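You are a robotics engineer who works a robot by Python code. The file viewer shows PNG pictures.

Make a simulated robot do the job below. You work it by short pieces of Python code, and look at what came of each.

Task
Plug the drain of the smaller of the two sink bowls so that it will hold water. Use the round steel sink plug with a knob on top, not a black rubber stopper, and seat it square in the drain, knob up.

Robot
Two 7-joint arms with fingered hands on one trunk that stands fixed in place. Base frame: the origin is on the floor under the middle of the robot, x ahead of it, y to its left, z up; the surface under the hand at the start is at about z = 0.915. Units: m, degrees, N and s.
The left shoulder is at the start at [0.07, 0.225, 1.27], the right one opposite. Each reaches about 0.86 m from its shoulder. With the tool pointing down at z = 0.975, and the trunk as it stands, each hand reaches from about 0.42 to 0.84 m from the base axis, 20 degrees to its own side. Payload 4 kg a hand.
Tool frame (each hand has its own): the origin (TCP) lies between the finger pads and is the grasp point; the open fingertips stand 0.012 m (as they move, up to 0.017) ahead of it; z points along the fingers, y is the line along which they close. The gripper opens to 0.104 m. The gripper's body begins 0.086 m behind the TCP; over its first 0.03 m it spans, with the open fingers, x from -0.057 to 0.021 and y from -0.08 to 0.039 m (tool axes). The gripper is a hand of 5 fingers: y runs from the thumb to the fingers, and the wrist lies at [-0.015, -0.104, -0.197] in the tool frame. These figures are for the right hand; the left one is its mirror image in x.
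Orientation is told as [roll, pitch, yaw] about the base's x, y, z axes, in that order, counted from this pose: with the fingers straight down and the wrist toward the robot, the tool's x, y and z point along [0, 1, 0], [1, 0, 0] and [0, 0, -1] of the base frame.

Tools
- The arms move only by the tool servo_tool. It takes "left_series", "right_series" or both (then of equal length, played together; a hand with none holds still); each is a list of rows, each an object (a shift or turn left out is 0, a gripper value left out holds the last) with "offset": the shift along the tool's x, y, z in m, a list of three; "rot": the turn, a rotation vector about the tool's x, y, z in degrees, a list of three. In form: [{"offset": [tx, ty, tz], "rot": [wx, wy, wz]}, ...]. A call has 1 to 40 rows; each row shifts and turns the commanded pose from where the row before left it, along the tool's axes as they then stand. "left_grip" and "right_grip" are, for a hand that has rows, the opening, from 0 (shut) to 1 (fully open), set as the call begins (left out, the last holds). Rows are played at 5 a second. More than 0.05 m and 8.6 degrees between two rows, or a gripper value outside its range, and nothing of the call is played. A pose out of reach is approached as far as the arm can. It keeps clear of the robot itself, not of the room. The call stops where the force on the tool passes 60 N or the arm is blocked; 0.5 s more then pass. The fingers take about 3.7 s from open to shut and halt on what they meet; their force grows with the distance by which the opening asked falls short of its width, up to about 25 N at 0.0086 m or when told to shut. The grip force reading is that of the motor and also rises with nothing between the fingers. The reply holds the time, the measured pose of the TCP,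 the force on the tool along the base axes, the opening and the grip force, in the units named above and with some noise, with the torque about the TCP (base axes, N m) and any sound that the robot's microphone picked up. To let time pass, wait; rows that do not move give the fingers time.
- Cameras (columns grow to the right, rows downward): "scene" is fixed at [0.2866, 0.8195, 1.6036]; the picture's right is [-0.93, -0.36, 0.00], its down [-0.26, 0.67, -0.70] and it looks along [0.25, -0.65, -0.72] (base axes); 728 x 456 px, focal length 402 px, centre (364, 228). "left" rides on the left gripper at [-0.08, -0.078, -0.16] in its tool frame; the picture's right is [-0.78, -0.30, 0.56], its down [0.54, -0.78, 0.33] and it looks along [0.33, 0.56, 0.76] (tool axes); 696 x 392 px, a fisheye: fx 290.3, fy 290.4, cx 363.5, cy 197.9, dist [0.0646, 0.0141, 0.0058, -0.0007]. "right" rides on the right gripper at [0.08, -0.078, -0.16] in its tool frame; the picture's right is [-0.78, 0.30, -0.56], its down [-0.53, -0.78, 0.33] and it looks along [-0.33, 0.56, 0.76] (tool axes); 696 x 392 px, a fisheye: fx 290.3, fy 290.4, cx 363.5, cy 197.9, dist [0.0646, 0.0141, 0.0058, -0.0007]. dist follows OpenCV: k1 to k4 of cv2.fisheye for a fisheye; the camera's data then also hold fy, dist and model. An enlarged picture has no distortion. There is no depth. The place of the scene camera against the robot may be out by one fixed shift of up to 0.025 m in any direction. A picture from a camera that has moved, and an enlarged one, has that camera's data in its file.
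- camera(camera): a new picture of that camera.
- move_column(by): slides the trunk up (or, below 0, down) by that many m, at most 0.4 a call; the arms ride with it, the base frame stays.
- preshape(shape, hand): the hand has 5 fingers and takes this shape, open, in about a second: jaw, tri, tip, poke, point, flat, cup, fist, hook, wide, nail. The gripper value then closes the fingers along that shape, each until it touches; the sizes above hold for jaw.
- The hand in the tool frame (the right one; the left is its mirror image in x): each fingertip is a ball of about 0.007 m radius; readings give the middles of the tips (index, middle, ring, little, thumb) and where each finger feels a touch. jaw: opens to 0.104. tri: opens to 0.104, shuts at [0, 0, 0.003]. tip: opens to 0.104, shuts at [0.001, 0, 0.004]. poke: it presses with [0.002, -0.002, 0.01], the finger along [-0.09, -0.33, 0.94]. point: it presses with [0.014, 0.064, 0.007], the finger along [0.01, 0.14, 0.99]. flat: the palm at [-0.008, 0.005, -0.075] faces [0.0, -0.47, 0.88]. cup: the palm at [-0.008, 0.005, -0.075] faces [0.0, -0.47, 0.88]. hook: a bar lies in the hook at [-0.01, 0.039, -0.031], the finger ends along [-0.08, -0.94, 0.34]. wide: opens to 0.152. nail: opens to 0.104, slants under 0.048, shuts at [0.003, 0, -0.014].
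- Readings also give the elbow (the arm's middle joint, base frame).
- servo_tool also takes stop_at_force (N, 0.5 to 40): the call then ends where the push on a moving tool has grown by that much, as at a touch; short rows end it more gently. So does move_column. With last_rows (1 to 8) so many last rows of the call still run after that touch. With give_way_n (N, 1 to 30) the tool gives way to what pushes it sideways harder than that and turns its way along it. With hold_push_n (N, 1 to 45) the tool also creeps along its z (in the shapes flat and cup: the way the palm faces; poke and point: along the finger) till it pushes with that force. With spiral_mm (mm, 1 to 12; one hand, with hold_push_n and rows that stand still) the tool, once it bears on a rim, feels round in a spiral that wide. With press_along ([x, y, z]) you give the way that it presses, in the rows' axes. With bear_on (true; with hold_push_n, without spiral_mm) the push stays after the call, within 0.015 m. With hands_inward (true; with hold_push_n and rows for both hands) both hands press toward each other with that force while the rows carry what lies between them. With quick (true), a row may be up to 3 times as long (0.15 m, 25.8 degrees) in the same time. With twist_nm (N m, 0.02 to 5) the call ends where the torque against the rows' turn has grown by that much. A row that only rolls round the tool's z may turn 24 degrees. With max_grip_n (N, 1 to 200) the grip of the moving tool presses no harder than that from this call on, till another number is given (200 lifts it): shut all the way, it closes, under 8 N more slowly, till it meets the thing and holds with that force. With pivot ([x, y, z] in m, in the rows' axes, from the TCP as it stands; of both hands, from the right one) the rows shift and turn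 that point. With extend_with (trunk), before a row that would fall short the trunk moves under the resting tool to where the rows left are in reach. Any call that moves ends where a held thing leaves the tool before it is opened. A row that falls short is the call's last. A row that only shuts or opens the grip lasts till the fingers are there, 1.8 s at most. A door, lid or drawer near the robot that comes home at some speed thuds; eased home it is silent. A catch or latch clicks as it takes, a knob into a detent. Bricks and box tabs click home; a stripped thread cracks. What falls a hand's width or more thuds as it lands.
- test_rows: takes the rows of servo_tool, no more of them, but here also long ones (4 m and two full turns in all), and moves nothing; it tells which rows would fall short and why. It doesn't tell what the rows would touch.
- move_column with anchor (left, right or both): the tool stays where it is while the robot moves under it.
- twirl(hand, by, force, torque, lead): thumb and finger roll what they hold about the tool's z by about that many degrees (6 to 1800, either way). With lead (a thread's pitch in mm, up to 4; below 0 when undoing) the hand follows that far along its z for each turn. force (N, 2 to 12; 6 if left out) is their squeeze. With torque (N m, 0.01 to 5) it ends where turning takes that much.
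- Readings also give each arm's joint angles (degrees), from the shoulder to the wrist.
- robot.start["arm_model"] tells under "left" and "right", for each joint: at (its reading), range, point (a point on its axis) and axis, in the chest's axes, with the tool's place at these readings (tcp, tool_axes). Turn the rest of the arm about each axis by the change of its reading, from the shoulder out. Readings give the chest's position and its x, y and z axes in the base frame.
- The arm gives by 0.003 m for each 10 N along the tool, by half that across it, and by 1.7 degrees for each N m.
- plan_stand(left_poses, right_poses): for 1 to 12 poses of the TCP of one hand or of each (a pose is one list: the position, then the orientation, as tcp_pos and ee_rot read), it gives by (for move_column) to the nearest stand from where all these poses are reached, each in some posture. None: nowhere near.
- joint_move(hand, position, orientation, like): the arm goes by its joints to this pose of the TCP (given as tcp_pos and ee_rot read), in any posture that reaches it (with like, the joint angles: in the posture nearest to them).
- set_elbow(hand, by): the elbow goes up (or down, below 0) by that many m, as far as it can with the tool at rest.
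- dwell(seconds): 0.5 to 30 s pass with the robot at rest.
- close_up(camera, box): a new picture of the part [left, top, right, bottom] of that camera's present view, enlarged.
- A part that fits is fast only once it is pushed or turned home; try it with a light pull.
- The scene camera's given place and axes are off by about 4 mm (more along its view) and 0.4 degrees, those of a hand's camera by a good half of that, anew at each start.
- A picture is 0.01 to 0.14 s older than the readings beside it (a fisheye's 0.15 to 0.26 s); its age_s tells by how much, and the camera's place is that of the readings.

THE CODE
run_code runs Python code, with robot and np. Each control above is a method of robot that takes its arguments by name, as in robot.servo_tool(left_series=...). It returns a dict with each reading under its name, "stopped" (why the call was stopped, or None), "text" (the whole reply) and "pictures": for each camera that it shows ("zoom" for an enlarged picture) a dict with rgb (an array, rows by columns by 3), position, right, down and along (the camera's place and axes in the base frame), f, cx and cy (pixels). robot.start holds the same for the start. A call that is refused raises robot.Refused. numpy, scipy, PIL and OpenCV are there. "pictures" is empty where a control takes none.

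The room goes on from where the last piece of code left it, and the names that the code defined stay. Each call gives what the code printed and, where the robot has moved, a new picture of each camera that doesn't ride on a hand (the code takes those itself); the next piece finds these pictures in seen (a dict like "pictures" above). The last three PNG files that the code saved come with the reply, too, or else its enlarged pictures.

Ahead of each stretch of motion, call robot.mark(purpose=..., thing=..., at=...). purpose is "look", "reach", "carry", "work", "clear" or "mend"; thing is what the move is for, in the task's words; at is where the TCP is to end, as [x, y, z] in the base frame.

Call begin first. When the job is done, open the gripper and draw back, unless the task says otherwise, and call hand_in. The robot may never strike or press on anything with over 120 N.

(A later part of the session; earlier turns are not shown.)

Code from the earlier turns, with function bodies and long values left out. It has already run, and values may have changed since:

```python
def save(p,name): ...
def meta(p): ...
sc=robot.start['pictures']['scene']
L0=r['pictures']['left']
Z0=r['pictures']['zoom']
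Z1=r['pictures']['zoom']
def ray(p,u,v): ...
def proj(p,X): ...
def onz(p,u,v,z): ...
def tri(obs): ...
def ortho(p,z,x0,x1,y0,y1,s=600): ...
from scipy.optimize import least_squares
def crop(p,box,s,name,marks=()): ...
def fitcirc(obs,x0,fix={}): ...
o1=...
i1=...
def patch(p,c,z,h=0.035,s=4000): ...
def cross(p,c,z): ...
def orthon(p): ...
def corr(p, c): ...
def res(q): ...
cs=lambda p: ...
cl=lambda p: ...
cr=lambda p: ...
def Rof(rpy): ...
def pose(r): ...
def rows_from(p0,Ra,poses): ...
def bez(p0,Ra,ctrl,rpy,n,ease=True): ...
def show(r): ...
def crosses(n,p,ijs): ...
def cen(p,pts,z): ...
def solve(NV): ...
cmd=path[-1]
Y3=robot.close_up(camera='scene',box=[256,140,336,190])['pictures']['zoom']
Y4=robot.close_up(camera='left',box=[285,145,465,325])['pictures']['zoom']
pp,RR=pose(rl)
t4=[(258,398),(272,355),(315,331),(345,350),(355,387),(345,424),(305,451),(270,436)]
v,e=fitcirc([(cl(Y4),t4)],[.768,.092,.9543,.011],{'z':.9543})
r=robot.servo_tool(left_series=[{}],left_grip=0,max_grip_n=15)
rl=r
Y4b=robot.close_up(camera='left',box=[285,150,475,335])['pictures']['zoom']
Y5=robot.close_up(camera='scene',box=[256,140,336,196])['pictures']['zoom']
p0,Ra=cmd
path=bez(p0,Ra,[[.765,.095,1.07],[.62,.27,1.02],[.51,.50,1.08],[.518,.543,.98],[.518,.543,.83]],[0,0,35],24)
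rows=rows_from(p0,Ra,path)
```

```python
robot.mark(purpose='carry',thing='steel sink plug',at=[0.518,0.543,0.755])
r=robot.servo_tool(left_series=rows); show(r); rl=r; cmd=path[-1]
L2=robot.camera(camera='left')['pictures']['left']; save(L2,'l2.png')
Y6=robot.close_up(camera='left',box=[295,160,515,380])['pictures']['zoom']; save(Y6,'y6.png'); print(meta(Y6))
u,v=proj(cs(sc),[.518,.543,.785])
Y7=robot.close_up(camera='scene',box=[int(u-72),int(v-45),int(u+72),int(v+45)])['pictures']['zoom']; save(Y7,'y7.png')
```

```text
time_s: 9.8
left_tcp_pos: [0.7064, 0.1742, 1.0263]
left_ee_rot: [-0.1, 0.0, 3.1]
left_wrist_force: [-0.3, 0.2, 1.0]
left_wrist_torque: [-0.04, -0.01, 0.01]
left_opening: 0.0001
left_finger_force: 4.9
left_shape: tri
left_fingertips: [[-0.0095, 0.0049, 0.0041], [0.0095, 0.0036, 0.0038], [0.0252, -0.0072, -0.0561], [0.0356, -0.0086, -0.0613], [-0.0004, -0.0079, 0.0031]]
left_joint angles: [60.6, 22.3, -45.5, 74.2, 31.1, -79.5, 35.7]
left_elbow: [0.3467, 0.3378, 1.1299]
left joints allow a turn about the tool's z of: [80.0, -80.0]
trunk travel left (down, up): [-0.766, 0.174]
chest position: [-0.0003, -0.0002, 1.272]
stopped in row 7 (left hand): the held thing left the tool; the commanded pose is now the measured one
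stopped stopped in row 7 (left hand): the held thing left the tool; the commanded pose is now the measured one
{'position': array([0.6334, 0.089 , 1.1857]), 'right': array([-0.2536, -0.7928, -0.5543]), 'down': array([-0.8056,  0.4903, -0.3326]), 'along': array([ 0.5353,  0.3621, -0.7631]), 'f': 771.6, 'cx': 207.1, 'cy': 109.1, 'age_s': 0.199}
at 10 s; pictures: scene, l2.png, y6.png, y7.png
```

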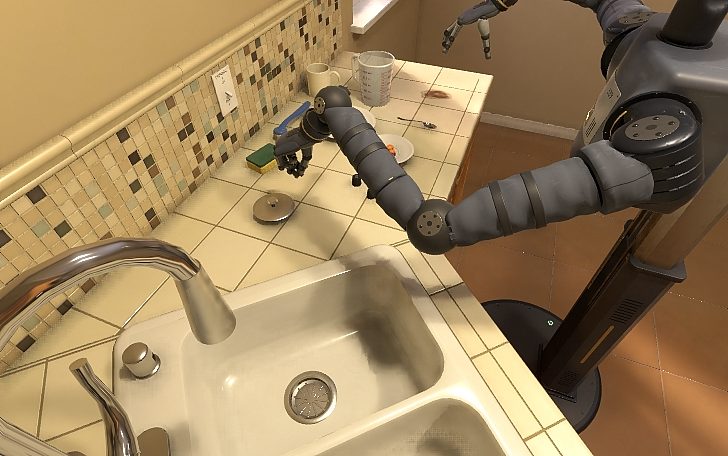

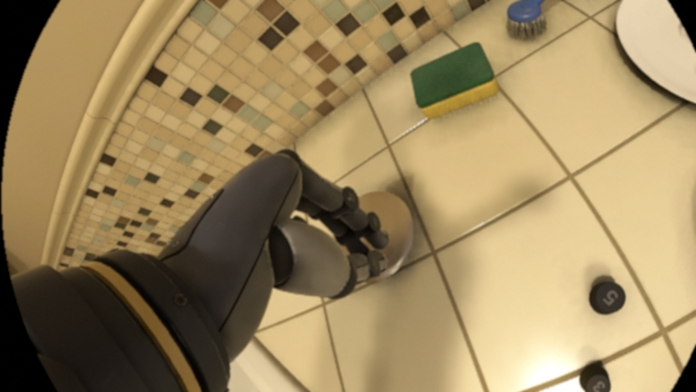

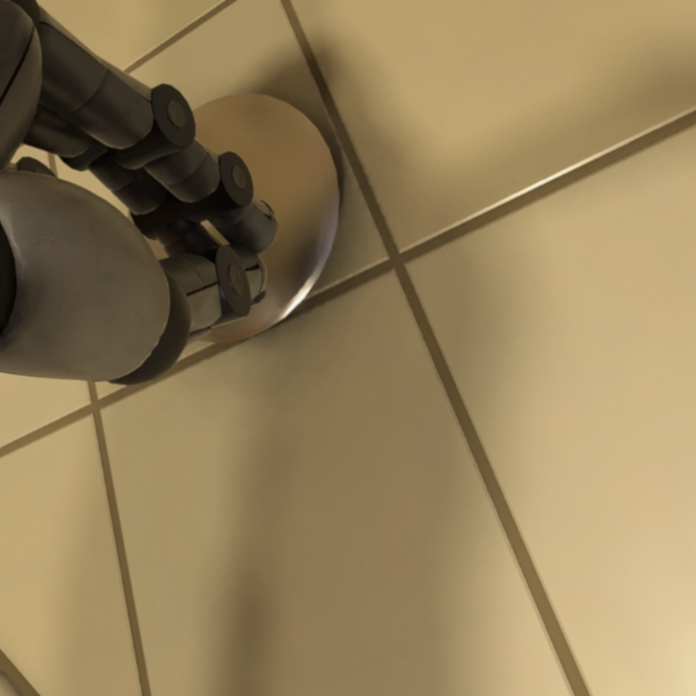

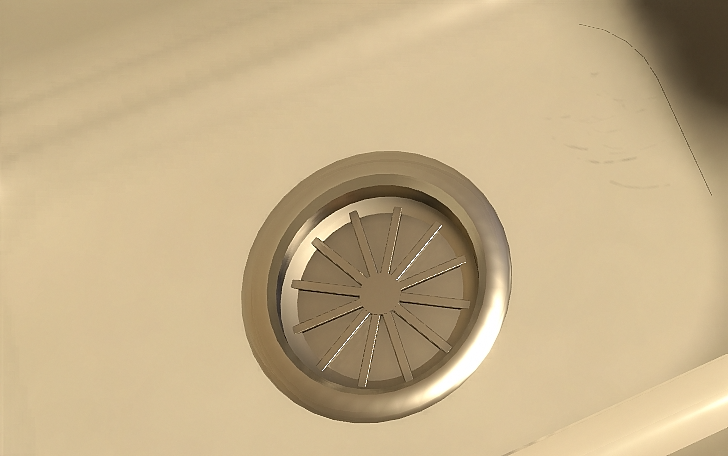

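```python
W1=robot.close_up(camera='scene',box=[246,190,300,224])['pictures']['zoom']; save(W1,'w1.png'); print(meta(W1))
Rn=robot.camera(camera='right')['pictures']['right']; u,v=proj(cr(Rn),[.77,.23,.935]); print(u,v)
try:
    W2=robot.close_up(camera='right',box=[int(u-40),0,int(u+40),40])['pictures']['zoom']; save(W2,'w2.png'); print(meta(W2))
except robot.Refused as e: print(e)
crop(Y5,(260,180,480,330),4,'c3.png')
```

```text
{'position': array([0.2866, 0.8195, 1.6036]), 'right': array([-0.9314, -0.364 ,  0.    ]), 'down': array([-0.2611,  0.6681, -0.6968]), 'along': array([ 0.2536, -0.649 , -0.7173]), 'f': 5395.2, 'cx': 1584.5, 'cy': 509.6, 'age_s': 0.049}
121.75053145512834 -39.25318462132117
{'position': array([ 0.3584, -0.2558,  1.3124]), 'right': array([ 0.2953, -0.7764,  0.5568]), 'down': array([-0.7783, -0.5335, -0.3311]), 'along': array([ 0.5541, -0.3356, -0.7618]), 'f': 1074.4, 'cx': 1639.1, 'cy': 1289.3, 'age_s': 0.241}
at 10 s; pictures: w1.png, w2.png, c3.png
```

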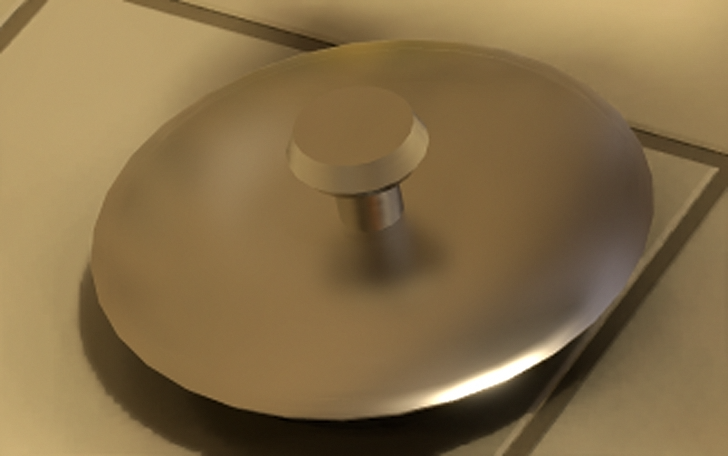

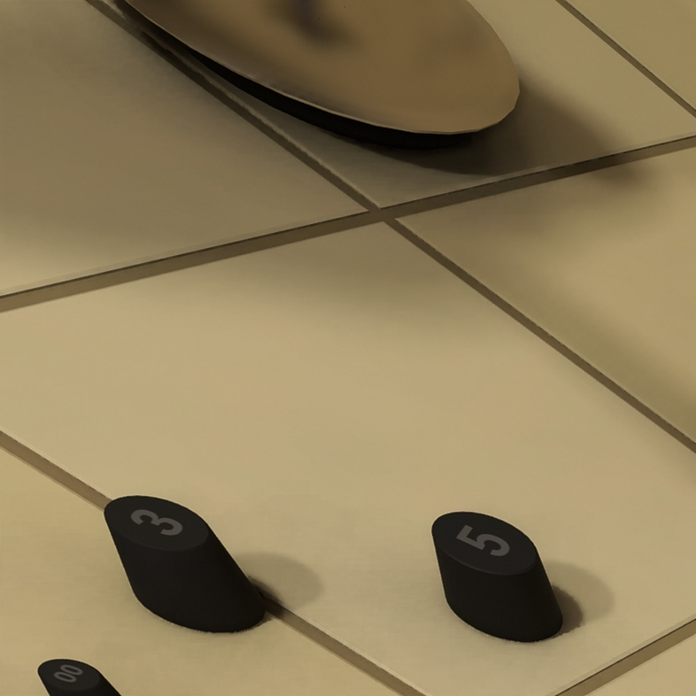

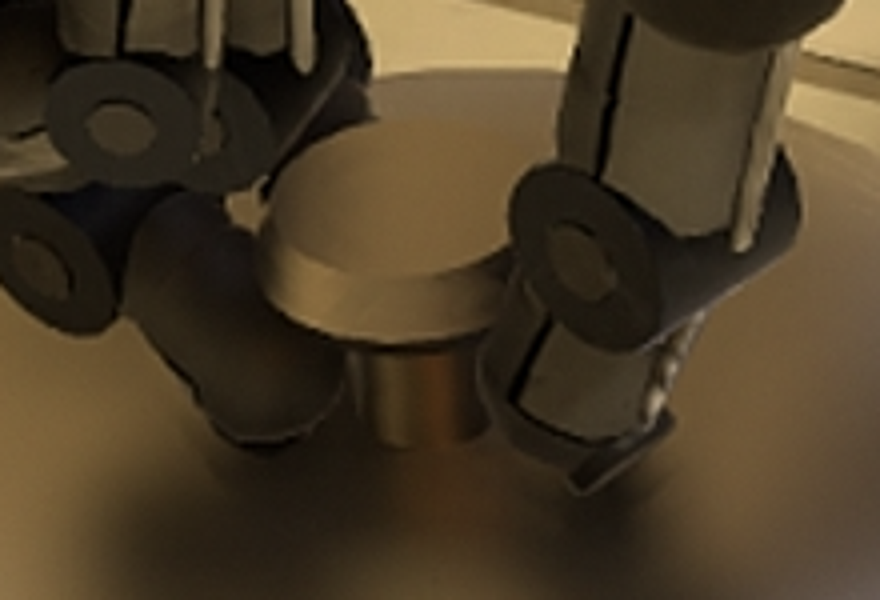

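```python
dW=[(92,260),(105,197),(160,124),(270,64),(410,39),(530,57),(620,112),(653,200),(625,285),(560,347),(450,402),(330,419),(210,399),(122,340)]
tW=[(292,135),(310,99),(360,85),(400,95),(414,120),(396,150),(347,166),(308,157)]
print(fitcirc([(cs(W1),dW)],[.77,.23,.9296,.05],{'z':.9296}),fitcirc([(cs(W1),tW)],[.77,.23,.9543,.011],{'z':.9543}))
d6=[(200,105),(250,93),(300,112),(330,155),(339,200),(330,255),(300,305),(255,335),(215,342)]
print(fitcirc([(cl(Y6),d6)],[.77,.23,.9296,.05],{'z':.9296,'r':.0519}))
print('stopper5',onz(cs(Z0),586,191,.939),onz(cr(W2),482,541,.939))
def fitdisc(obs,x0,rad):
    def f(q):
        n=np.array([q[3],q[4],1.]); n/=np.linalg.norm(n); out=[]
        for p,pts,h,rr in obs:
            c=q[:3]+h*n
            for u,v in pts:
                o,d=ray(p,u,v); X=o+d*((c-o)@n)/(d@n); out.append(np.linalg.norm(X-c)-rr)
        return out
    s=least_squares(f,np.r_[x0,0,0],x_scale=0.01); return s.x[:3],np.degrees(s.x[3:]),float(np.std(s.fun))
d4=[(290,168),(330,150),(385,143),(450,157),(510,196),(555,260),(577,350),(570,430),(530,527),(480,582),(420,616),(350,631),(290,621),(240,596)]
t4b=[(232,345),(247,306),(285,286),(312,298),(325,332),(316,368),(278,395),(245,383)]
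d5=[(210,300),(228,255),(470,217),(510,246),(526,285),(505,333),(440,373),(350,389),(280,376),(230,344)]
print(fitdisc([(cl(Y4b),d4,0,.0519),(cl(Y4b),t4b,.0247,.0112),(cs(Y5),d5,0,.0519)],[.768,.09,.933],0))
```

```text
(array([0.7668, 0.2169, 0.9296, 0.052 ]), 0.00023036203038553254) (array([0.7664, 0.2172, 0.9543, 0.0112]), 0.00014905475469940686)
(array([0.7664, 0.2172, 0.9296, 0.0519]), 0.0003948106933351384)
stopper5 [0.615  0.0397 0.939 ] [0.6145 0.041  0.939 ]
(array([0.7698, 0.0907, 0.9335]), array([-0.5906, -2.2393]), 0.00029836439246695576)
at 10 s; pictures: none, as the robot has not moved
```

```python
robot.mark(purpose='mend',thing='steel sink plug',at=[0.7655,0.217,0.947])
p0,Ra=pose(rl)
path=bez(p0,Ra,[[.755,.21,1.02],[.7655,.217,1.0],[.7655,.217,.947]],[0,0,6],10)
r=robot.servo_tool(left_series=rows_from(p0,Ra,path),left_grip=0.38); show(r); rl=r; cmd=path[-1]
W3=robot.close_up(camera='left',box=[285,150,475,335])['pictures']['zoom']; save(W3,'w3.png'); print(meta(W3))
W4=robot.close_up(camera='scene',box=[232,170,316,226])['pictures']['zoom']; save(W4,'w4.png')
```

```text
time_s: 12.8
left_tcp_pos: [0.765, 0.2143, 0.9457]
left_ee_rot: [0.0, 0.2, 6.0]
left_wrist_force: [-0.2, 0.4, -0.4]
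left_wrist_torque: [-0.01, -0.02, 0.01]
left_opening: 0.0392
left_finger_force: 0.2
left_shape: tri
left_fingertips: [[-0.0088, 0.027, 0.0041], [0.0087, 0.027, 0.0036], [0.0245, -0.0081, -0.0555], [0.0355, -0.0075, -0.0622], [0.0001, -0.0283, 0.0033]]
left_joint angles: [62.1, 15.8, -45.1, 46.7, 29.7, -61.2, 27.7]
left_elbow: [0.3623, 0.3026, 1.1322]
left joints allow a turn about the tool's z of: [40.0, -50.0]
trunk travel left (down, up): [-0.766, 0.174]
chest position: [-0.0004, 0.0009, 1.2717]
stopped None
{'position': array([0.6971, 0.1258, 1.1052]), 'right': array([-0.2154, -0.8035, -0.555 ]), 'down': array([-0.8308,  0.4494, -0.3283]), 'along': array([ 0.5133,  0.3904, -0.7643]), 'f': 967.0, 'cx': 283.7, 'cy': 178.3, 'age_s': 0.189}
at 13 s; pictures: scene, w3.png, w4.png
```

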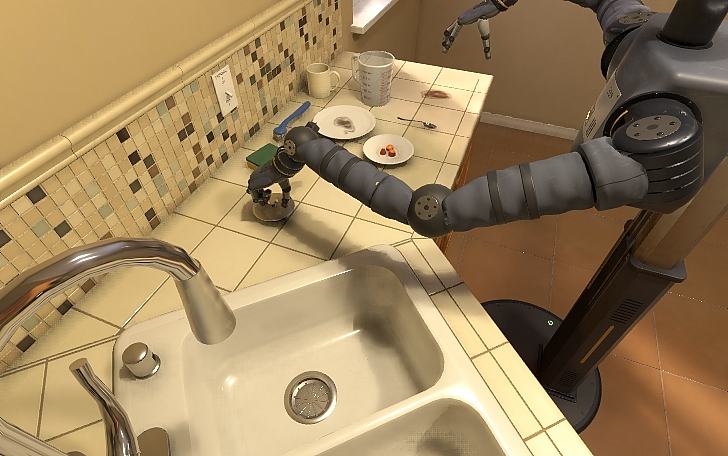

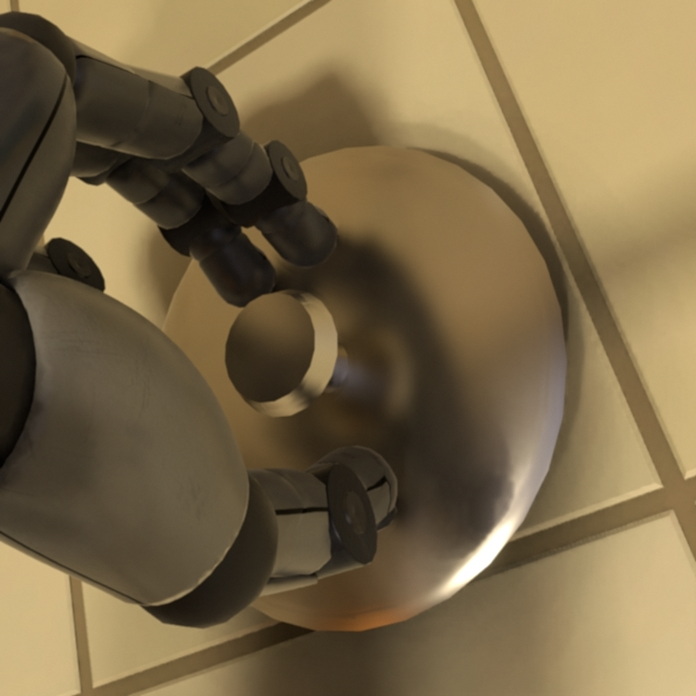

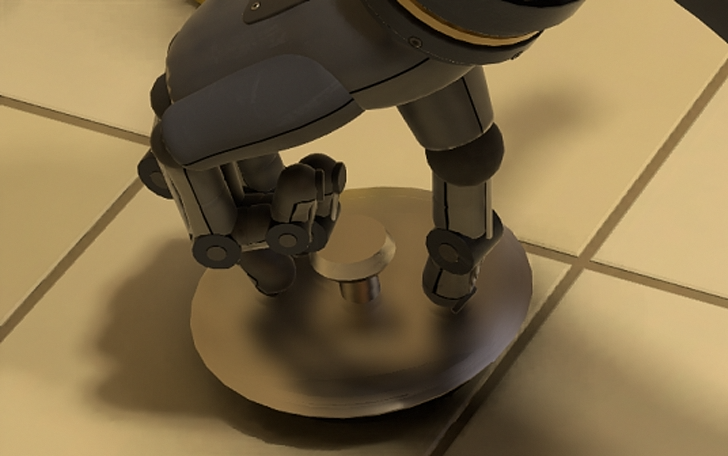

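```python
pp,RR=pose(rl)
t3=[(225,355),(240,313),(278,292),(304,304),(315,340),(305,378),(268,402),(238,390)]
v,e=fitcirc([(cl(W3),t3)],[.767,.217,.9543,.011],{'z':.9543}); print(v,e,RR.T@(v[:3]-pp))
print('knob',tri([(cl(W3),270,347),(cs(W4),349,239)]))
# the left camera in the tool frame, so that in-hand measures do not carry the pose noise
pp0,RR0=pose(robot.start); Mt=orthon(L0)@RR0; Pt=RR0.T@(L0['position']-pp0); print(Mt,Pt,RR.T@(W3['position']-pp))
def ct(p):
    q=dict(p); q['position']=np.array([-.0802,-.078,-.16]); q['right'],q['down'],q['along']=Mt; return cl(q)
d3b=[(300,160),(340,149),(385,145),(450,162),(505,203),(547,266),(567,360),(558,435),(520,527),(470,584),(415,618),(350,631),(290,622),(255,607),(175,295),(165,330)]
print(fitdisc([(ct(W3),d3b,0,.0519),(ct(W3),t3,-.0247,.0112)],[0,0,.017],0))
print(fitdisc([(ct(Y4b),d4,0,.0519),(ct(Y4b),t4b,-.0247,.0112)],[0,0,.017],0))
print(onz(ct(W3),243,274,.004),onz(ct(W3),305,236,.004),onz(ct(W3),358,483,.0033))
print(onz(ct(W3),243,274,.006),onz(ct(W3),305,236,.006),onz(ct(W3),358,483,.006))
```

```text
[0.7667 0.2149 0.9543 0.0109] 0.00011523570407673088 [ 0.0004  0.0017 -0.0086]
knob (array([0.7674, 0.2158, 0.9526]), [0.0001, 0.0001])
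[[-0.7752 -0.2977  0.5571]
 [ 0.5365 -0.7759  0.3319]
 [ 0.3334  0.5562  0.7612]] [-0.0808 -0.0785 -0.1601] [-0.0809 -0.0773 -0.1592]
(array([0.0013, 0.002 , 0.0156]), array([-0.374 ,  0.5333]), 0.0002667041049877898)
(array([-0.0005,  0.0014,  0.0146]), array([ 1.7937, -0.1437]), 0.0002530556272132762)
[0.009  0.0278 0.004 ] [-0.0088  0.0271  0.004 ] [-0.0009 -0.0266  0.0033]
[0.0101 0.0291 0.006 ] [-0.0079  0.0284  0.006 ] [ 0.0004 -0.0257  0.006 ]
at 13 s; pictures: none, as the robot has not moved
```

```python
r=robot.servo_tool(left_series=[{},{},{},{}],left_grip=0,max_grip_n=5); show(r); rl=r
W5=robot.close_up(camera='left',box=[285,150,475,335])['pictures']['zoom']; save(W5,'w5.png')
W6=robot.close_up(camera='scene',box=[242,176,306,216])['pictures']['zoom']; save(W6,'w6.png')
```

```text
time_s: 15.2
left_tcp_pos: [0.7652, 0.2147, 0.9455]
left_ee_rot: [0.1, 0.2, 6.0]
left_wrist_force: [0.6, -0.5, 0.5]
left_mean force: [0.22, 0.1, 0.13]
left_wrist_torque: [0.01, -0.03, -0.02]
left_opening: 0.0138
left_finger_force: 4.5
left_shape: tri
left_fingertips: [[-0.0088, 0.0109, 0.0047], [0.008, 0.0115, 0.0041], [0.026, -0.0059, -0.0619], [0.0371, -0.0074, -0.0681], [-0.0004, -0.0158, 0.0026]]
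left_touch: [[-0.0066, 0.0087, -0.0024], [0.01, 0.01, 0.0064], -, -, [-0.0003, -0.0142, -0.0016]]
left_joint angles: [62.1, 15.8, -45.1, 46.7, 29.6, -61.2, 27.8]
left_elbow: [0.3623, 0.3026, 1.1322]
left joints allow a turn about the tool's z of: [40.0, -50.0]
trunk travel left (down, up): [-0.766, 0.174]
chest position: [-0.0002, 0.0009, 1.2717]
stopped None
at 15 s; pictures: scene, w5.png, w6.png
```

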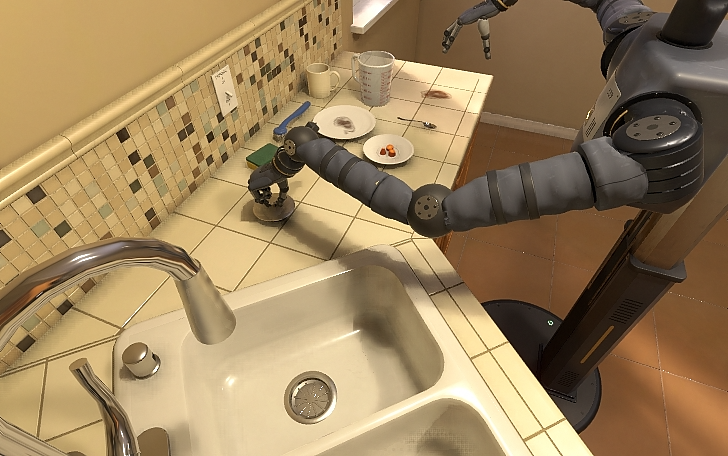

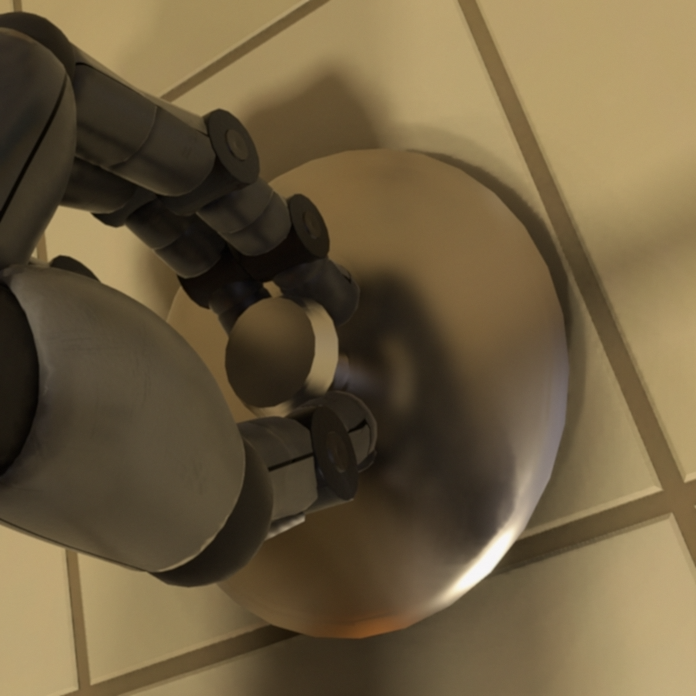

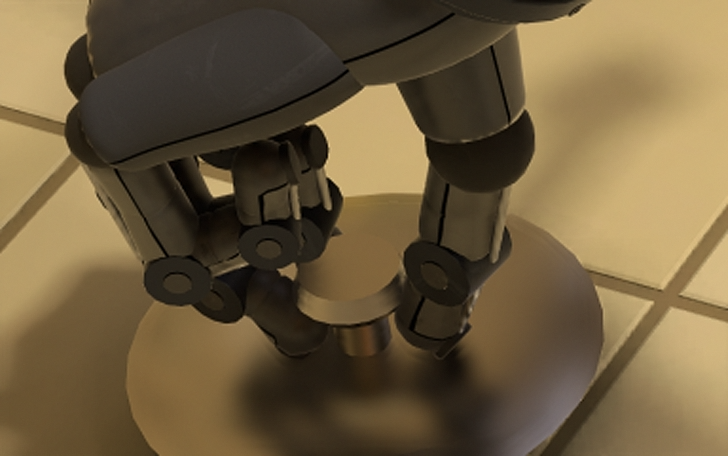

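```python
robot.mark(purpose='carry',thing='steel sink plug',at=[0.518,0.543,0.755])
p0=np.array([0.7651,0.2145,0.9456]); Ra=Rof([0,0.1,6])
path=[(p0+[0,0,h],Ra) for h in (.004,.011,.019,.027)]
r=robot.servo_tool(left_series=rows_from(p0,Ra,path)); show(r); rl=r; cmd=path[-1]
W7=robot.close_up(camera='left',box=[285,150,475,335])['pictures']['zoom']; save(W7,'w7.png')
W8=robot.close_up(camera='scene',box=[232,168,322,224])['pictures']['zoom']; save(W8,'w8.png')
```

```text
time_s: 16.6
left_tcp_pos: [0.7641, 0.2167, 0.975]
left_ee_rot: [0.0, 0.2, 6.1]
left_wrist_force: [-0.4, -0.2, -0.7]
left_wrist_torque: [0.0, 0.0, -0.02]
left_opening: 0.0129
left_finger_force: 5.2
left_shape: tri
left_fingertips: [[-0.0086, 0.0108, 0.0028], [0.0089, 0.012, 0.0041], [0.0251, -0.0051, -0.0637], [0.0372, -0.0065, -0.069], [-0.0008, -0.0159, 0.0032]]
left_touch: [[-0.0064, 0.01, 0.0013], [0.0088, 0.0098, 0.0019], -, -, [0.0004, -0.0127, -0.0007]]
left_joint angles: [63.7, 16.7, -44.3, 49.3, 30.2, -64.9, 27.5]
left_elbow: [0.3619, 0.3085, 1.1418]
left joints allow a turn about the tool's z of: [50.0, -50.0]
trunk travel left (down, up): [-0.766, 0.174]
chest position: [-0.0003, 0.0009, 1.2717]
stopped None
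at 17 s; pictures: scene, w7.png, w8.png
```

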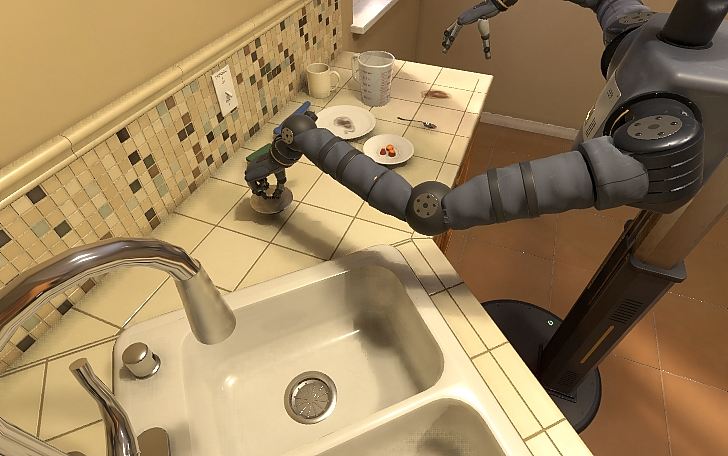

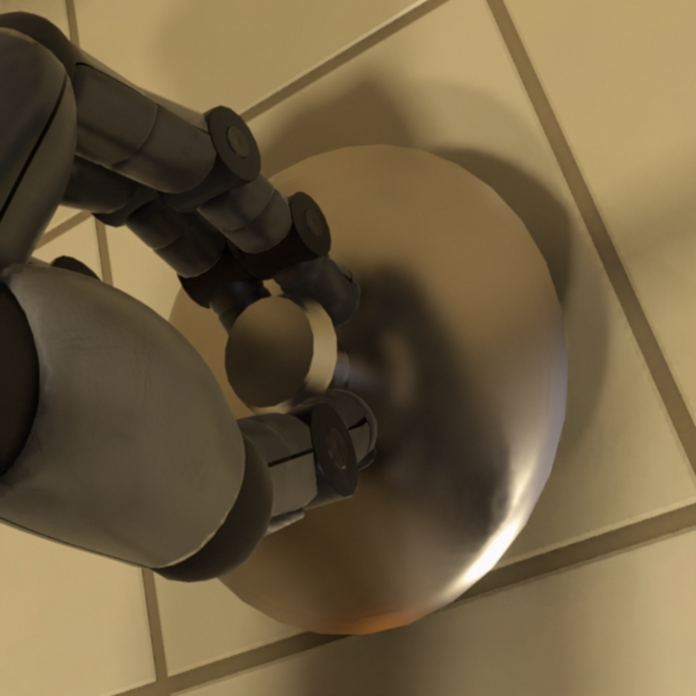

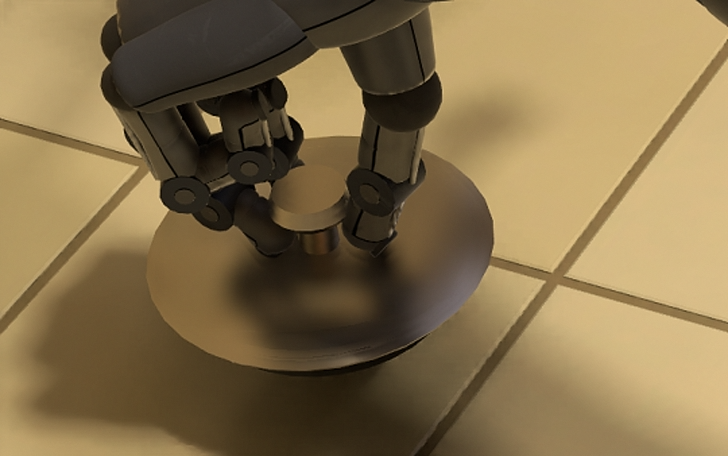

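```python
p0=np.array([0.7645,0.216,0.974]); Ra=cmd[1]
path=bez(p0,Ra,[[.75,.235,1.01],[.60,.36,1.0],[.51,.51,1.05],[.517,.542,.97],[.517,.542,.83]],[0,0,35],24)
rows=rows_from(p0,Ra,path)
print([(round(float((P_[1]-P_[0])/2**.5),3),round(float(P_[2]),3)) for P_,R_ in path],max(np.linalg.norm(x['offset']) for x in rows))
assert all(P_[2]>.975 for P_,R_ in path if (P_[1]-P_[0])/2**.5<-.06)
r=robot.servo_tool(left_series=rows); show(r); rl=r; cmd=path[-1]
L2=robot.camera(camera='left')['pictures']['left']; save(L2,'l2.png')
Y6=robot.close_up(camera='left',box=[295,160,515,380])['pictures']['zoom']; save(Y6,'y6.png'); print(meta(Y6))
u,v=proj(cs(sc),[.518,.543,.785])
Y7=robot.close_up(camera='scene',box=[int(u-72),int(v-45),int(u+72),min(456,int(v+45))])['pictures']['zoom']; save(Y7,'y7.png')
```

```text
[(-0.382, 0.979), (-0.372, 0.985), (-0.358, 0.989), (-0.34, 0.993), (-0.32, 0.997), (-0.296, 1.0), (-0.271, 1.003), (-0.244, 1.005), (-0.216, 1.007), (-0.186, 1.008), (-0.156, 1.008), (-0.125, 1.007), (-0.095, 1.004), (-0.066, 0.997), (-0.039, 0.986), (-0.017, 0.97), (-0.001, 0.949), (0.008, 0.925), (0.013, 0.903), (0.016, 0.882), (0.017, 0.864), (0.018, 0.849), (0.018, 0.838), (0.018, 0.83)] 0.030724505158832325
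time_s: 21.8
left_tcp_pos: [0.5176, 0.5404, 0.8306]
left_ee_rot: [0.1, -0.1, 35.1]
left_wrist_force: [0.4, -0.2, -0.1]
left_wrist_torque: [0.02, -0.02, -0.02]
left_opening: 0.0138
left_finger_force: 5.3
left_shape: tri
left_fingertips: [[-0.0086, 0.0108, 0.0028], [0.0089, 0.012, 0.0041], [0.0251, -0.0051, -0.0637], [0.0358, -0.0056, -0.0704], [0.0, -0.0151, 0.0016]]
left_touch: [[-0.0064, 0.0115, 0.0021], [0.0092, 0.0098, 0.0027], -, -, [-0.0002, -0.0128, -0.0018]]
left_joint angles: [13.6, 61.7, -28.3, 83.0, 31.9, -50.5, 57.0]
left_elbow: [0.1271, 0.5125, 1.1122]
left joints allow a turn about the tool's z of: [30.0, -120.0]
trunk travel left (down, up): [-0.766, 0.174]
chest position: [-0.0002, 0.0012, 1.2719]
stopped None
{'position': array([0.5008, 0.4295, 0.9897]), 'right': array([ 0.2043, -0.8041, -0.5582]), 'down': array([-0.9432, -0.009 , -0.3322]), 'along': array([ 0.2621,  0.5944, -0.7603]), 'f': 771.6, 'cx': 207.1, 'cy': 109.1, 'age_s': 0.18}
at 22 s; pictures: scene, l2.png, y6.png, y7.png
```

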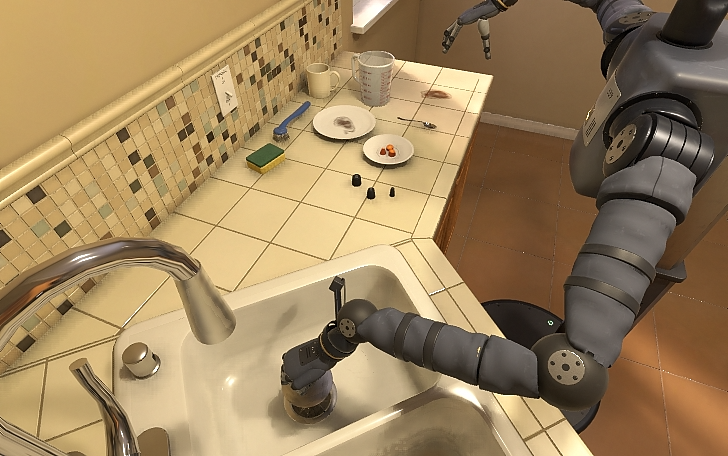

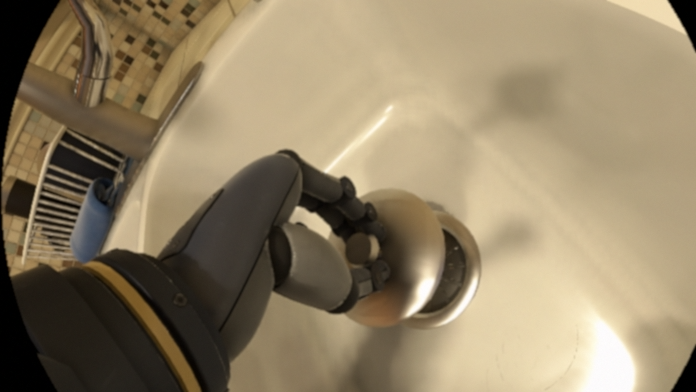

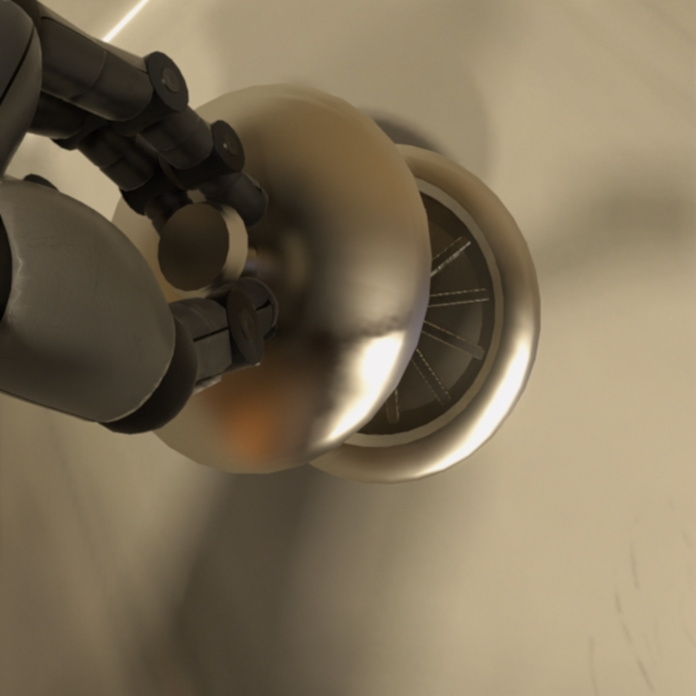

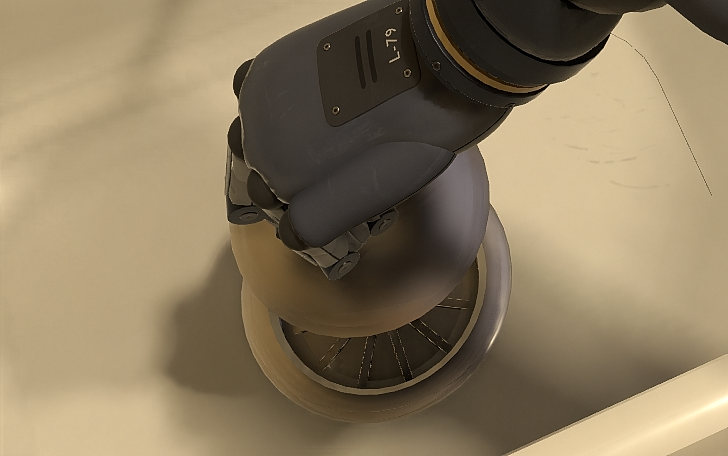

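```python
pp,RR=pose(rl)
d6=[(200,106),(240,88),(285,84),(335,97),(380,128),(413,180),(430,255),(423,320),(395,386),(355,433),(305,463),(255,473),(205,466),(165,443),(113,218),(120,200)]
t6=[(158,250),(170,218),(200,202),(220,211),(229,240),(221,271),(192,291),(168,280)]
d7s=[(231,240),(245,282),(280,316),(350,337),(420,318),(465,276),(489,210),(486,172),(478,148)]
print('world',fitdisc([(cl(Y6),d6,0,.0519),(cl(Y6),t6,.0247,.0112),(cs(Y7),d7s,0,.0519)],[.518,.542,.815],0))
print('world hand only',fitdisc([(cl(Y6),d6,0,.0519),(cl(Y6),t6,.0247,.0112)],[.518,.542,.815],0))
print('tool',fitdisc([(ct(Y6),d6,0,.0519),(ct(Y6),t6,-.0247,.0112)],[0,0,.017],0))
o6=[(400,145),(445,156),(490,188),(525,240),(540,305),(531,370),(500,428),(450,468),(390,483),(340,477),(312,466)]
i6=[(420,179),(460,204),(490,245),(503,305),(493,360),(465,408),(425,438),(385,447),(350,444)]
print('outer',fitcirc([(cs(Z1),o1),(cl(Y6),o6)],[.518,.543,.73,.055]),fitcirc([(cl(Y6),o6)],[.518,.543,.734,.0575],{'r':.0575}))
print('inner',fitcirc([(cs(Z1),i1),(cl(Y6),i6)],[.518,.543,.73,.045]),fitcirc([(cl(Y6),i6)],[.518,.543,.734,.0469],{'r':.0469}))
print(RR.T@(Y6['position']-pp))
# rubber skirt of the plug and bore of the drain
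sk=[(215,68),(260,100),(320,128),(380,143),(430,147),(465,143)]
print('skirt',[round(float(np.linalg.norm(onz(cr(W2),u,v,.915)[:2]-[.7665,.217])),4) for u,v in sk])
b1=[(194,258),(218,178),(275,120),(360,95),(440,118),(487,180),(498,232)]
print('bore',fitcirc([(cs(Z1),b1)],[.5181,.5429,.732,.045],{'x':0,'y':0}))
```

```text
world (array([0.518 , 0.5432, 0.8143]), array([-1.3498, -0.1429]), 0.0006497905865381383)
world hand only (array([0.5184, 0.5429, 0.8149]), array([-0.6127, -0.2534]), 0.0002785354455123061)
tool (array([0.002 , 0.0016, 0.015 ]), array([-0.2056,  0.5877]), 0.0002785354648072823)
outer (array([0.5189, 0.5423, 0.7328, 0.0578]), 0.0006556463969035429) (array([0.5193, 0.5413, 0.7373, 0.0575]), 0.00017908680126526227)
inner (array([0.5189, 0.5425, 0.7326, 0.0469]), 0.0005311226869664445) (array([0.5193, 0.5415, 0.7379, 0.0469]), 0.00020257079595651224)
[-0.0808 -0.0772 -0.1594]
skirt [0.0377, 0.0394, 0.0396, 0.0383, 0.038, 0.0393]
bore (array([0.    , 0.    , 1.6178, 0.8675]), 3.753733736954832e-11)
at 22 s; pictures: none, as the robot has not moved
```

```python
robot.mark(purpose='carry',thing='steel sink plug',at=[0.518,0.540,0.752])
p0=np.array([0.5175,0.5408,0.8304]); Ra=cmd[1]
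path=bez(p0,Ra,[[.5182,.5402,.772]],[0,0,35],5)
r=robot.servo_tool(left_series=rows_from(p0,Ra,path)); show(r); rl=r; cmd=path[-1]
V1=robot.close_up(camera='left',box=[295,160,515,380])['pictures']['zoom']; save(V1,'v1.png')
pp,RR=pose(r); e=np.array([.5183,.5402])-pp[:2]; print(e)
if not r['stopped'] and np.linalg.norm(e)<0.004:
    p0,Ra=cmd; e=e*0.6
    path=[(p0+[e[0],e[1],-h],Ra) for h in (.005,.010,.014,.017,.0195,.022,.0245,.027)]
    r=robot.servo_tool(left_series=rows_from(p0,Ra,path),stop_at_force=4); show(r); rl=r
    V2=robot.close_up(camera='left',box=[295,160,515,380])['pictures']['zoom']; save(V2,'v2.png')
    V3=robot.close_up(camera='scene',box=[255,360,367,430])['pictures']['zoom']; save(V3,'v3.png')
```

```text
time_s: 23.2
left_tcp_pos: [0.5183, 0.5425, 0.7689]
left_ee_rot: [0.1, -0.1, 35.1]
left_wrist_force: [-0.6, -0.4, -0.7]
left_wrist_torque: [0.0, 0.03, 0.02]
left_opening: 0.0138
left_finger_force: 4.8
left_shape: tri
left_fingertips: [[-0.0086, 0.0108, 0.0028], [0.0089, 0.012, 0.0041], [0.0251, -0.0051, -0.0637], [0.0358, -0.0056, -0.0704], [0.0, -0.0151, 0.0016]]
left_touch: [[-0.0065, 0.0111, 0.0023], [0.0084, 0.0094, 0.0012], -, -, [-0.0004, -0.0126, -0.0004]]
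left_joint angles: [14.3, 54.7, -30.1, 72.6, 27.5, -43.5, 55.3]
left_elbow: [0.1362, 0.4882, 1.0791]
left joints allow a turn about the tool's z of: [20.0, -100.0]
trunk travel left (down, up): [-0.766, 0.174]
chest position: [-0.0001, 0.0011, 1.2719]
stopped None
[ 0.     -0.0023]
time_s: 25.2
left_tcp_pos: [0.5181, 0.5397, 0.7519]
left_ee_rot: [0.0, -0.1, 35.1]
left_wrist_force: [1.1, -0.3, -0.1]
left_wrist_torque: [-0.01, 0.0, 0.0]
left_opening: 0.0124
left_finger_force: 5.0
left_shape: tri
left_fingertips: [[-0.0075, 0.0112, 0.0035], [0.0089, 0.012, 0.0041], [0.0251, -0.0051, -0.0637], [0.0358, -0.0056, -0.0704], [-0.0009, -0.0145, 0.0029]]
left_touch: [[-0.0056, 0.0118, 0.0043], [0.0063, 0.0107, -0.0013], -, -, [-0.0008, -0.0141, 0.002]]
left_joint angles: [14.6, 52.3, -30.5, 69.5, 25.9, -41.6, 55.2]
left_elbow: [0.1394, 0.4799, 1.0729]
left joints allow a turn about the tool's z of: [20.0, -90.0]
trunk travel left (down, up): [-0.766, 0.174]
chest position: [-0.0005, 0.0009, 1.2719]
stopped in row 7 (left hand): the force on the tool changed by as much as was asked; the commanded pose now lies on the row's line, as far along as the tool got
stopped stopped in row 7 (left hand): the force on the tool changed by as much as was asked; the commanded pose now lies on the row's line, as far along as the tool got
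at 25 s; pictures: scene, v1.png, v2.png, v3.png
```

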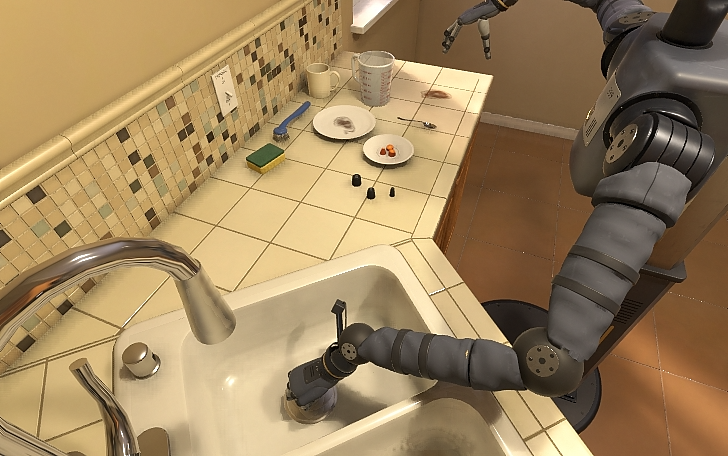

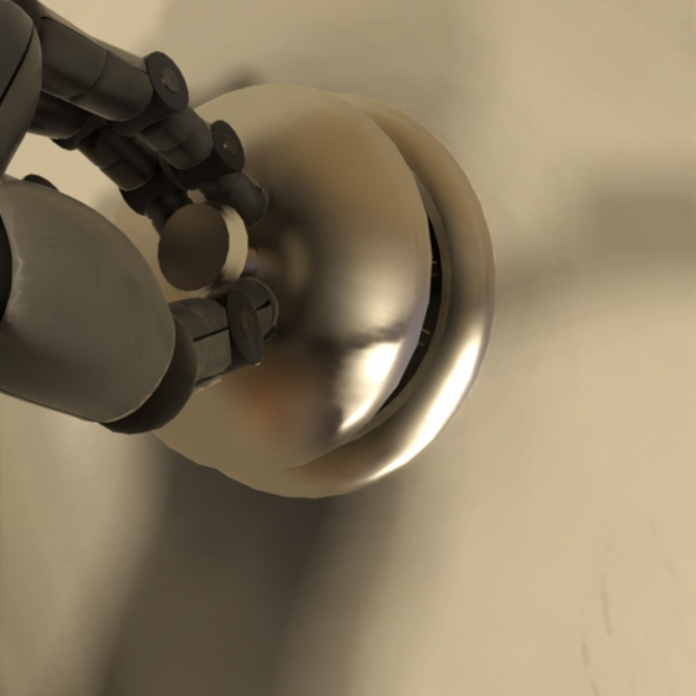

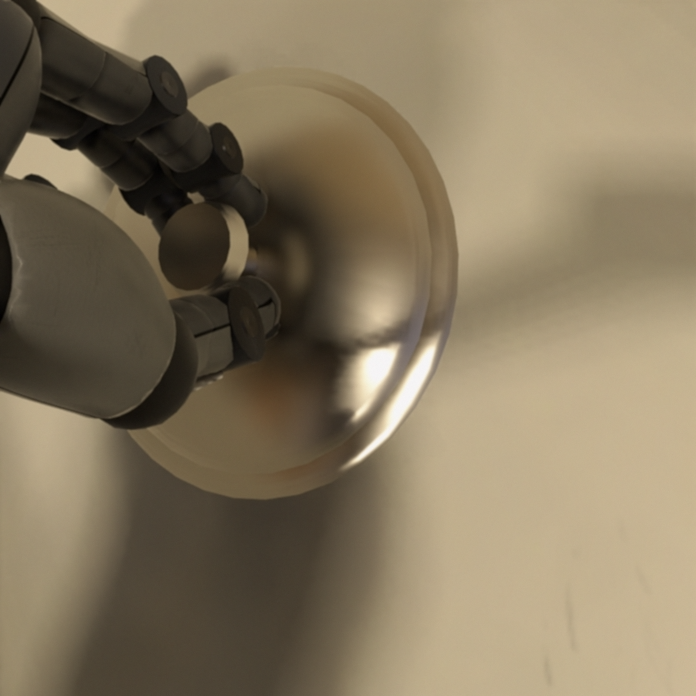

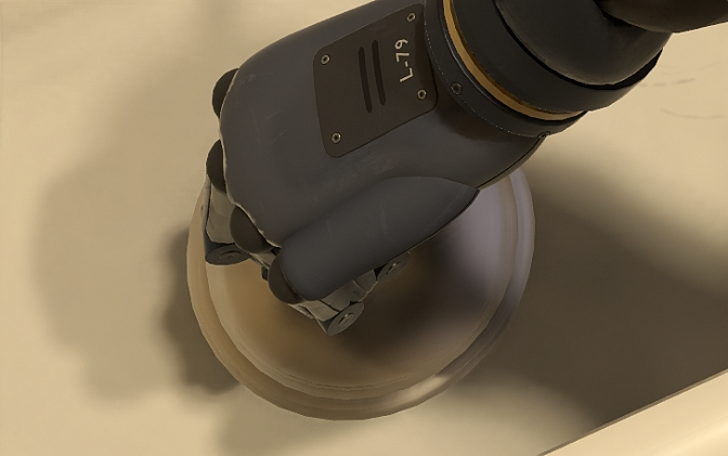

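```python
robot.mark(purpose='work',thing='steel sink plug',at=[0.518,0.540,0.750])
r=robot.servo_tool(left_series=[{}]*7,hold_push_n=12); show(r); rl=r
V4=robot.close_up(camera='left',box=[295,160,515,380])['pictures']['zoom']; save(V4,'v4.png')
V5=robot.close_up(camera='scene',box=[255,360,367,430])['pictures']['zoom']; save(V5,'v5.png')
```

```text
time_s: 26.9
left_tcp_pos: [0.5186, 0.5401, 0.7515]
left_ee_rot: [-0.1, -0.2, 35.2]
left_wrist_force: [-1.6, 0.6, 9.4]
left_mean force: [-1.72, 0.79, 9.1]
left_wrist_torque: [-0.06, 0.09, 0.05]
left_opening: 0.0136
left_finger_force: 5.1
left_shape: tri
left_fingertips: [[-0.0086, 0.0113, 0.0041], [0.0083, 0.0101, 0.0035], [0.0251, -0.0051, -0.0637], [0.0358, -0.0056, -0.0704], [0.0007, -0.0157, 0.002]]
left_touch: [[-0.0064, 0.0111, 0.0065], [0.0087, 0.0101, 0.004], -, -, [-0.0018, -0.017, 0.0068]]
left_joint angles: [14.8, 51.9, -30.4, 69.0, 25.5, -41.4, 55.1]
left_elbow: [0.1418, 0.4785, 1.0707]
left joints allow a turn about the tool's z of: [20.0, -90.0]
trunk travel left (down, up): [-0.766, 0.174]
chest position: [-0.0013, -0.001, 1.2705]
stopped None
at 27 s; pictures: scene, v4.png, v5.png
```

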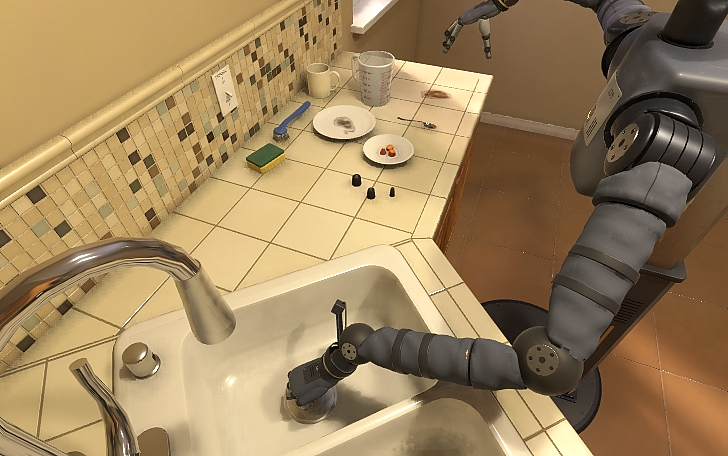

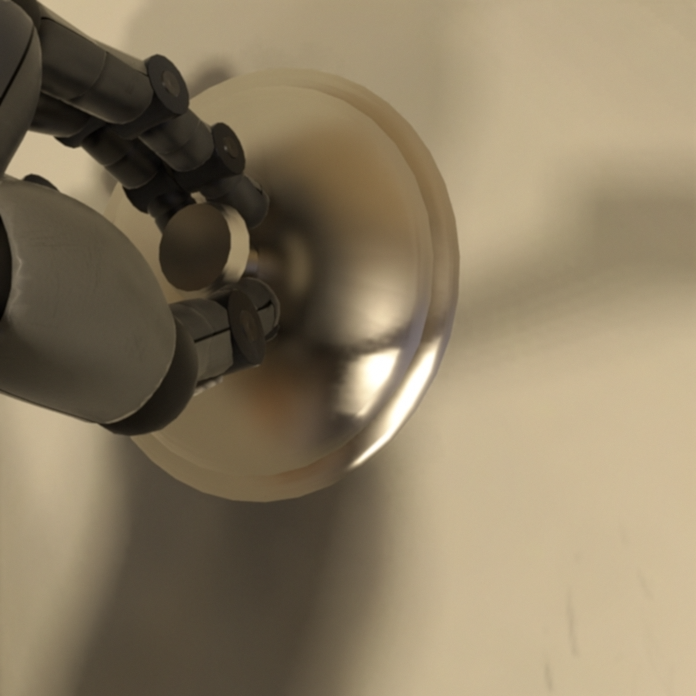

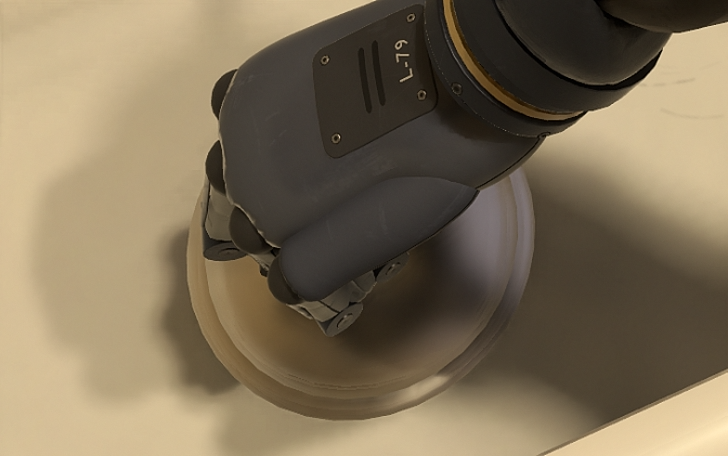

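```python
V6=robot.close_up(camera='left',box=[400,230,470,330])['pictures']['zoom']; save(V6,'v6.png')
V7=robot.close_up(camera='scene',box=[280,385,342,426])['pictures']['zoom']; save(V7,'v7.png')
dv=[(240,89),(285,85),(335,98),(380,128),(413,180),(431,255),(424,320),(396,387),(356,435),(305,465),(255,475),(205,468),(165,445)]
ov=[(240,73),(290,67),(345,80),(400,115),(440,175),(459,255),(451,330),(420,402),(375,455),(320,489),(260,502),(200,491),(155,465)]
dsv=[(205,265),(220,325),(260,372),(340,399),(420,379),(480,333),(517,255),(513,195)]
osv=[(187,262),(203,335),(250,390),(335,420),(425,400),(495,340),(535,245),(528,185)]
print('disc',fitcirc([(cl(V4),dv),(cs(V5),dsv)],[.518,.543,.736,.052]),'flange',fitcirc([(cl(V4),ov),(cs(V5),osv)],[.518,.543,.734,.058]))
print(fitdisc([(cl(V4),dv,0,.0519),(cs(V5),dsv,0,.0519)],[.518,.542,.736],0),fitdisc([(cl(V4),ov,0,.0577),(cs(V5),osv,0,.0577)],[.518,.542,.736],0))
```

```text
disc (array([0.5188, 0.5425, 0.7343, 0.0523]), 0.0005725657822553509) flange (array([0.519 , 0.5424, 0.7332, 0.0582]), 0.00047633452927608745)
(array([0.5187, 0.5422, 0.7343]), array([-2.3865,  0.7103]), 0.0004523545010733451) (array([0.5188, 0.5423, 0.7332]), array([-1.8375,  0.0795]), 0.00043281301288282376)
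at 27 s; pictures: v6.png, v7.png
```

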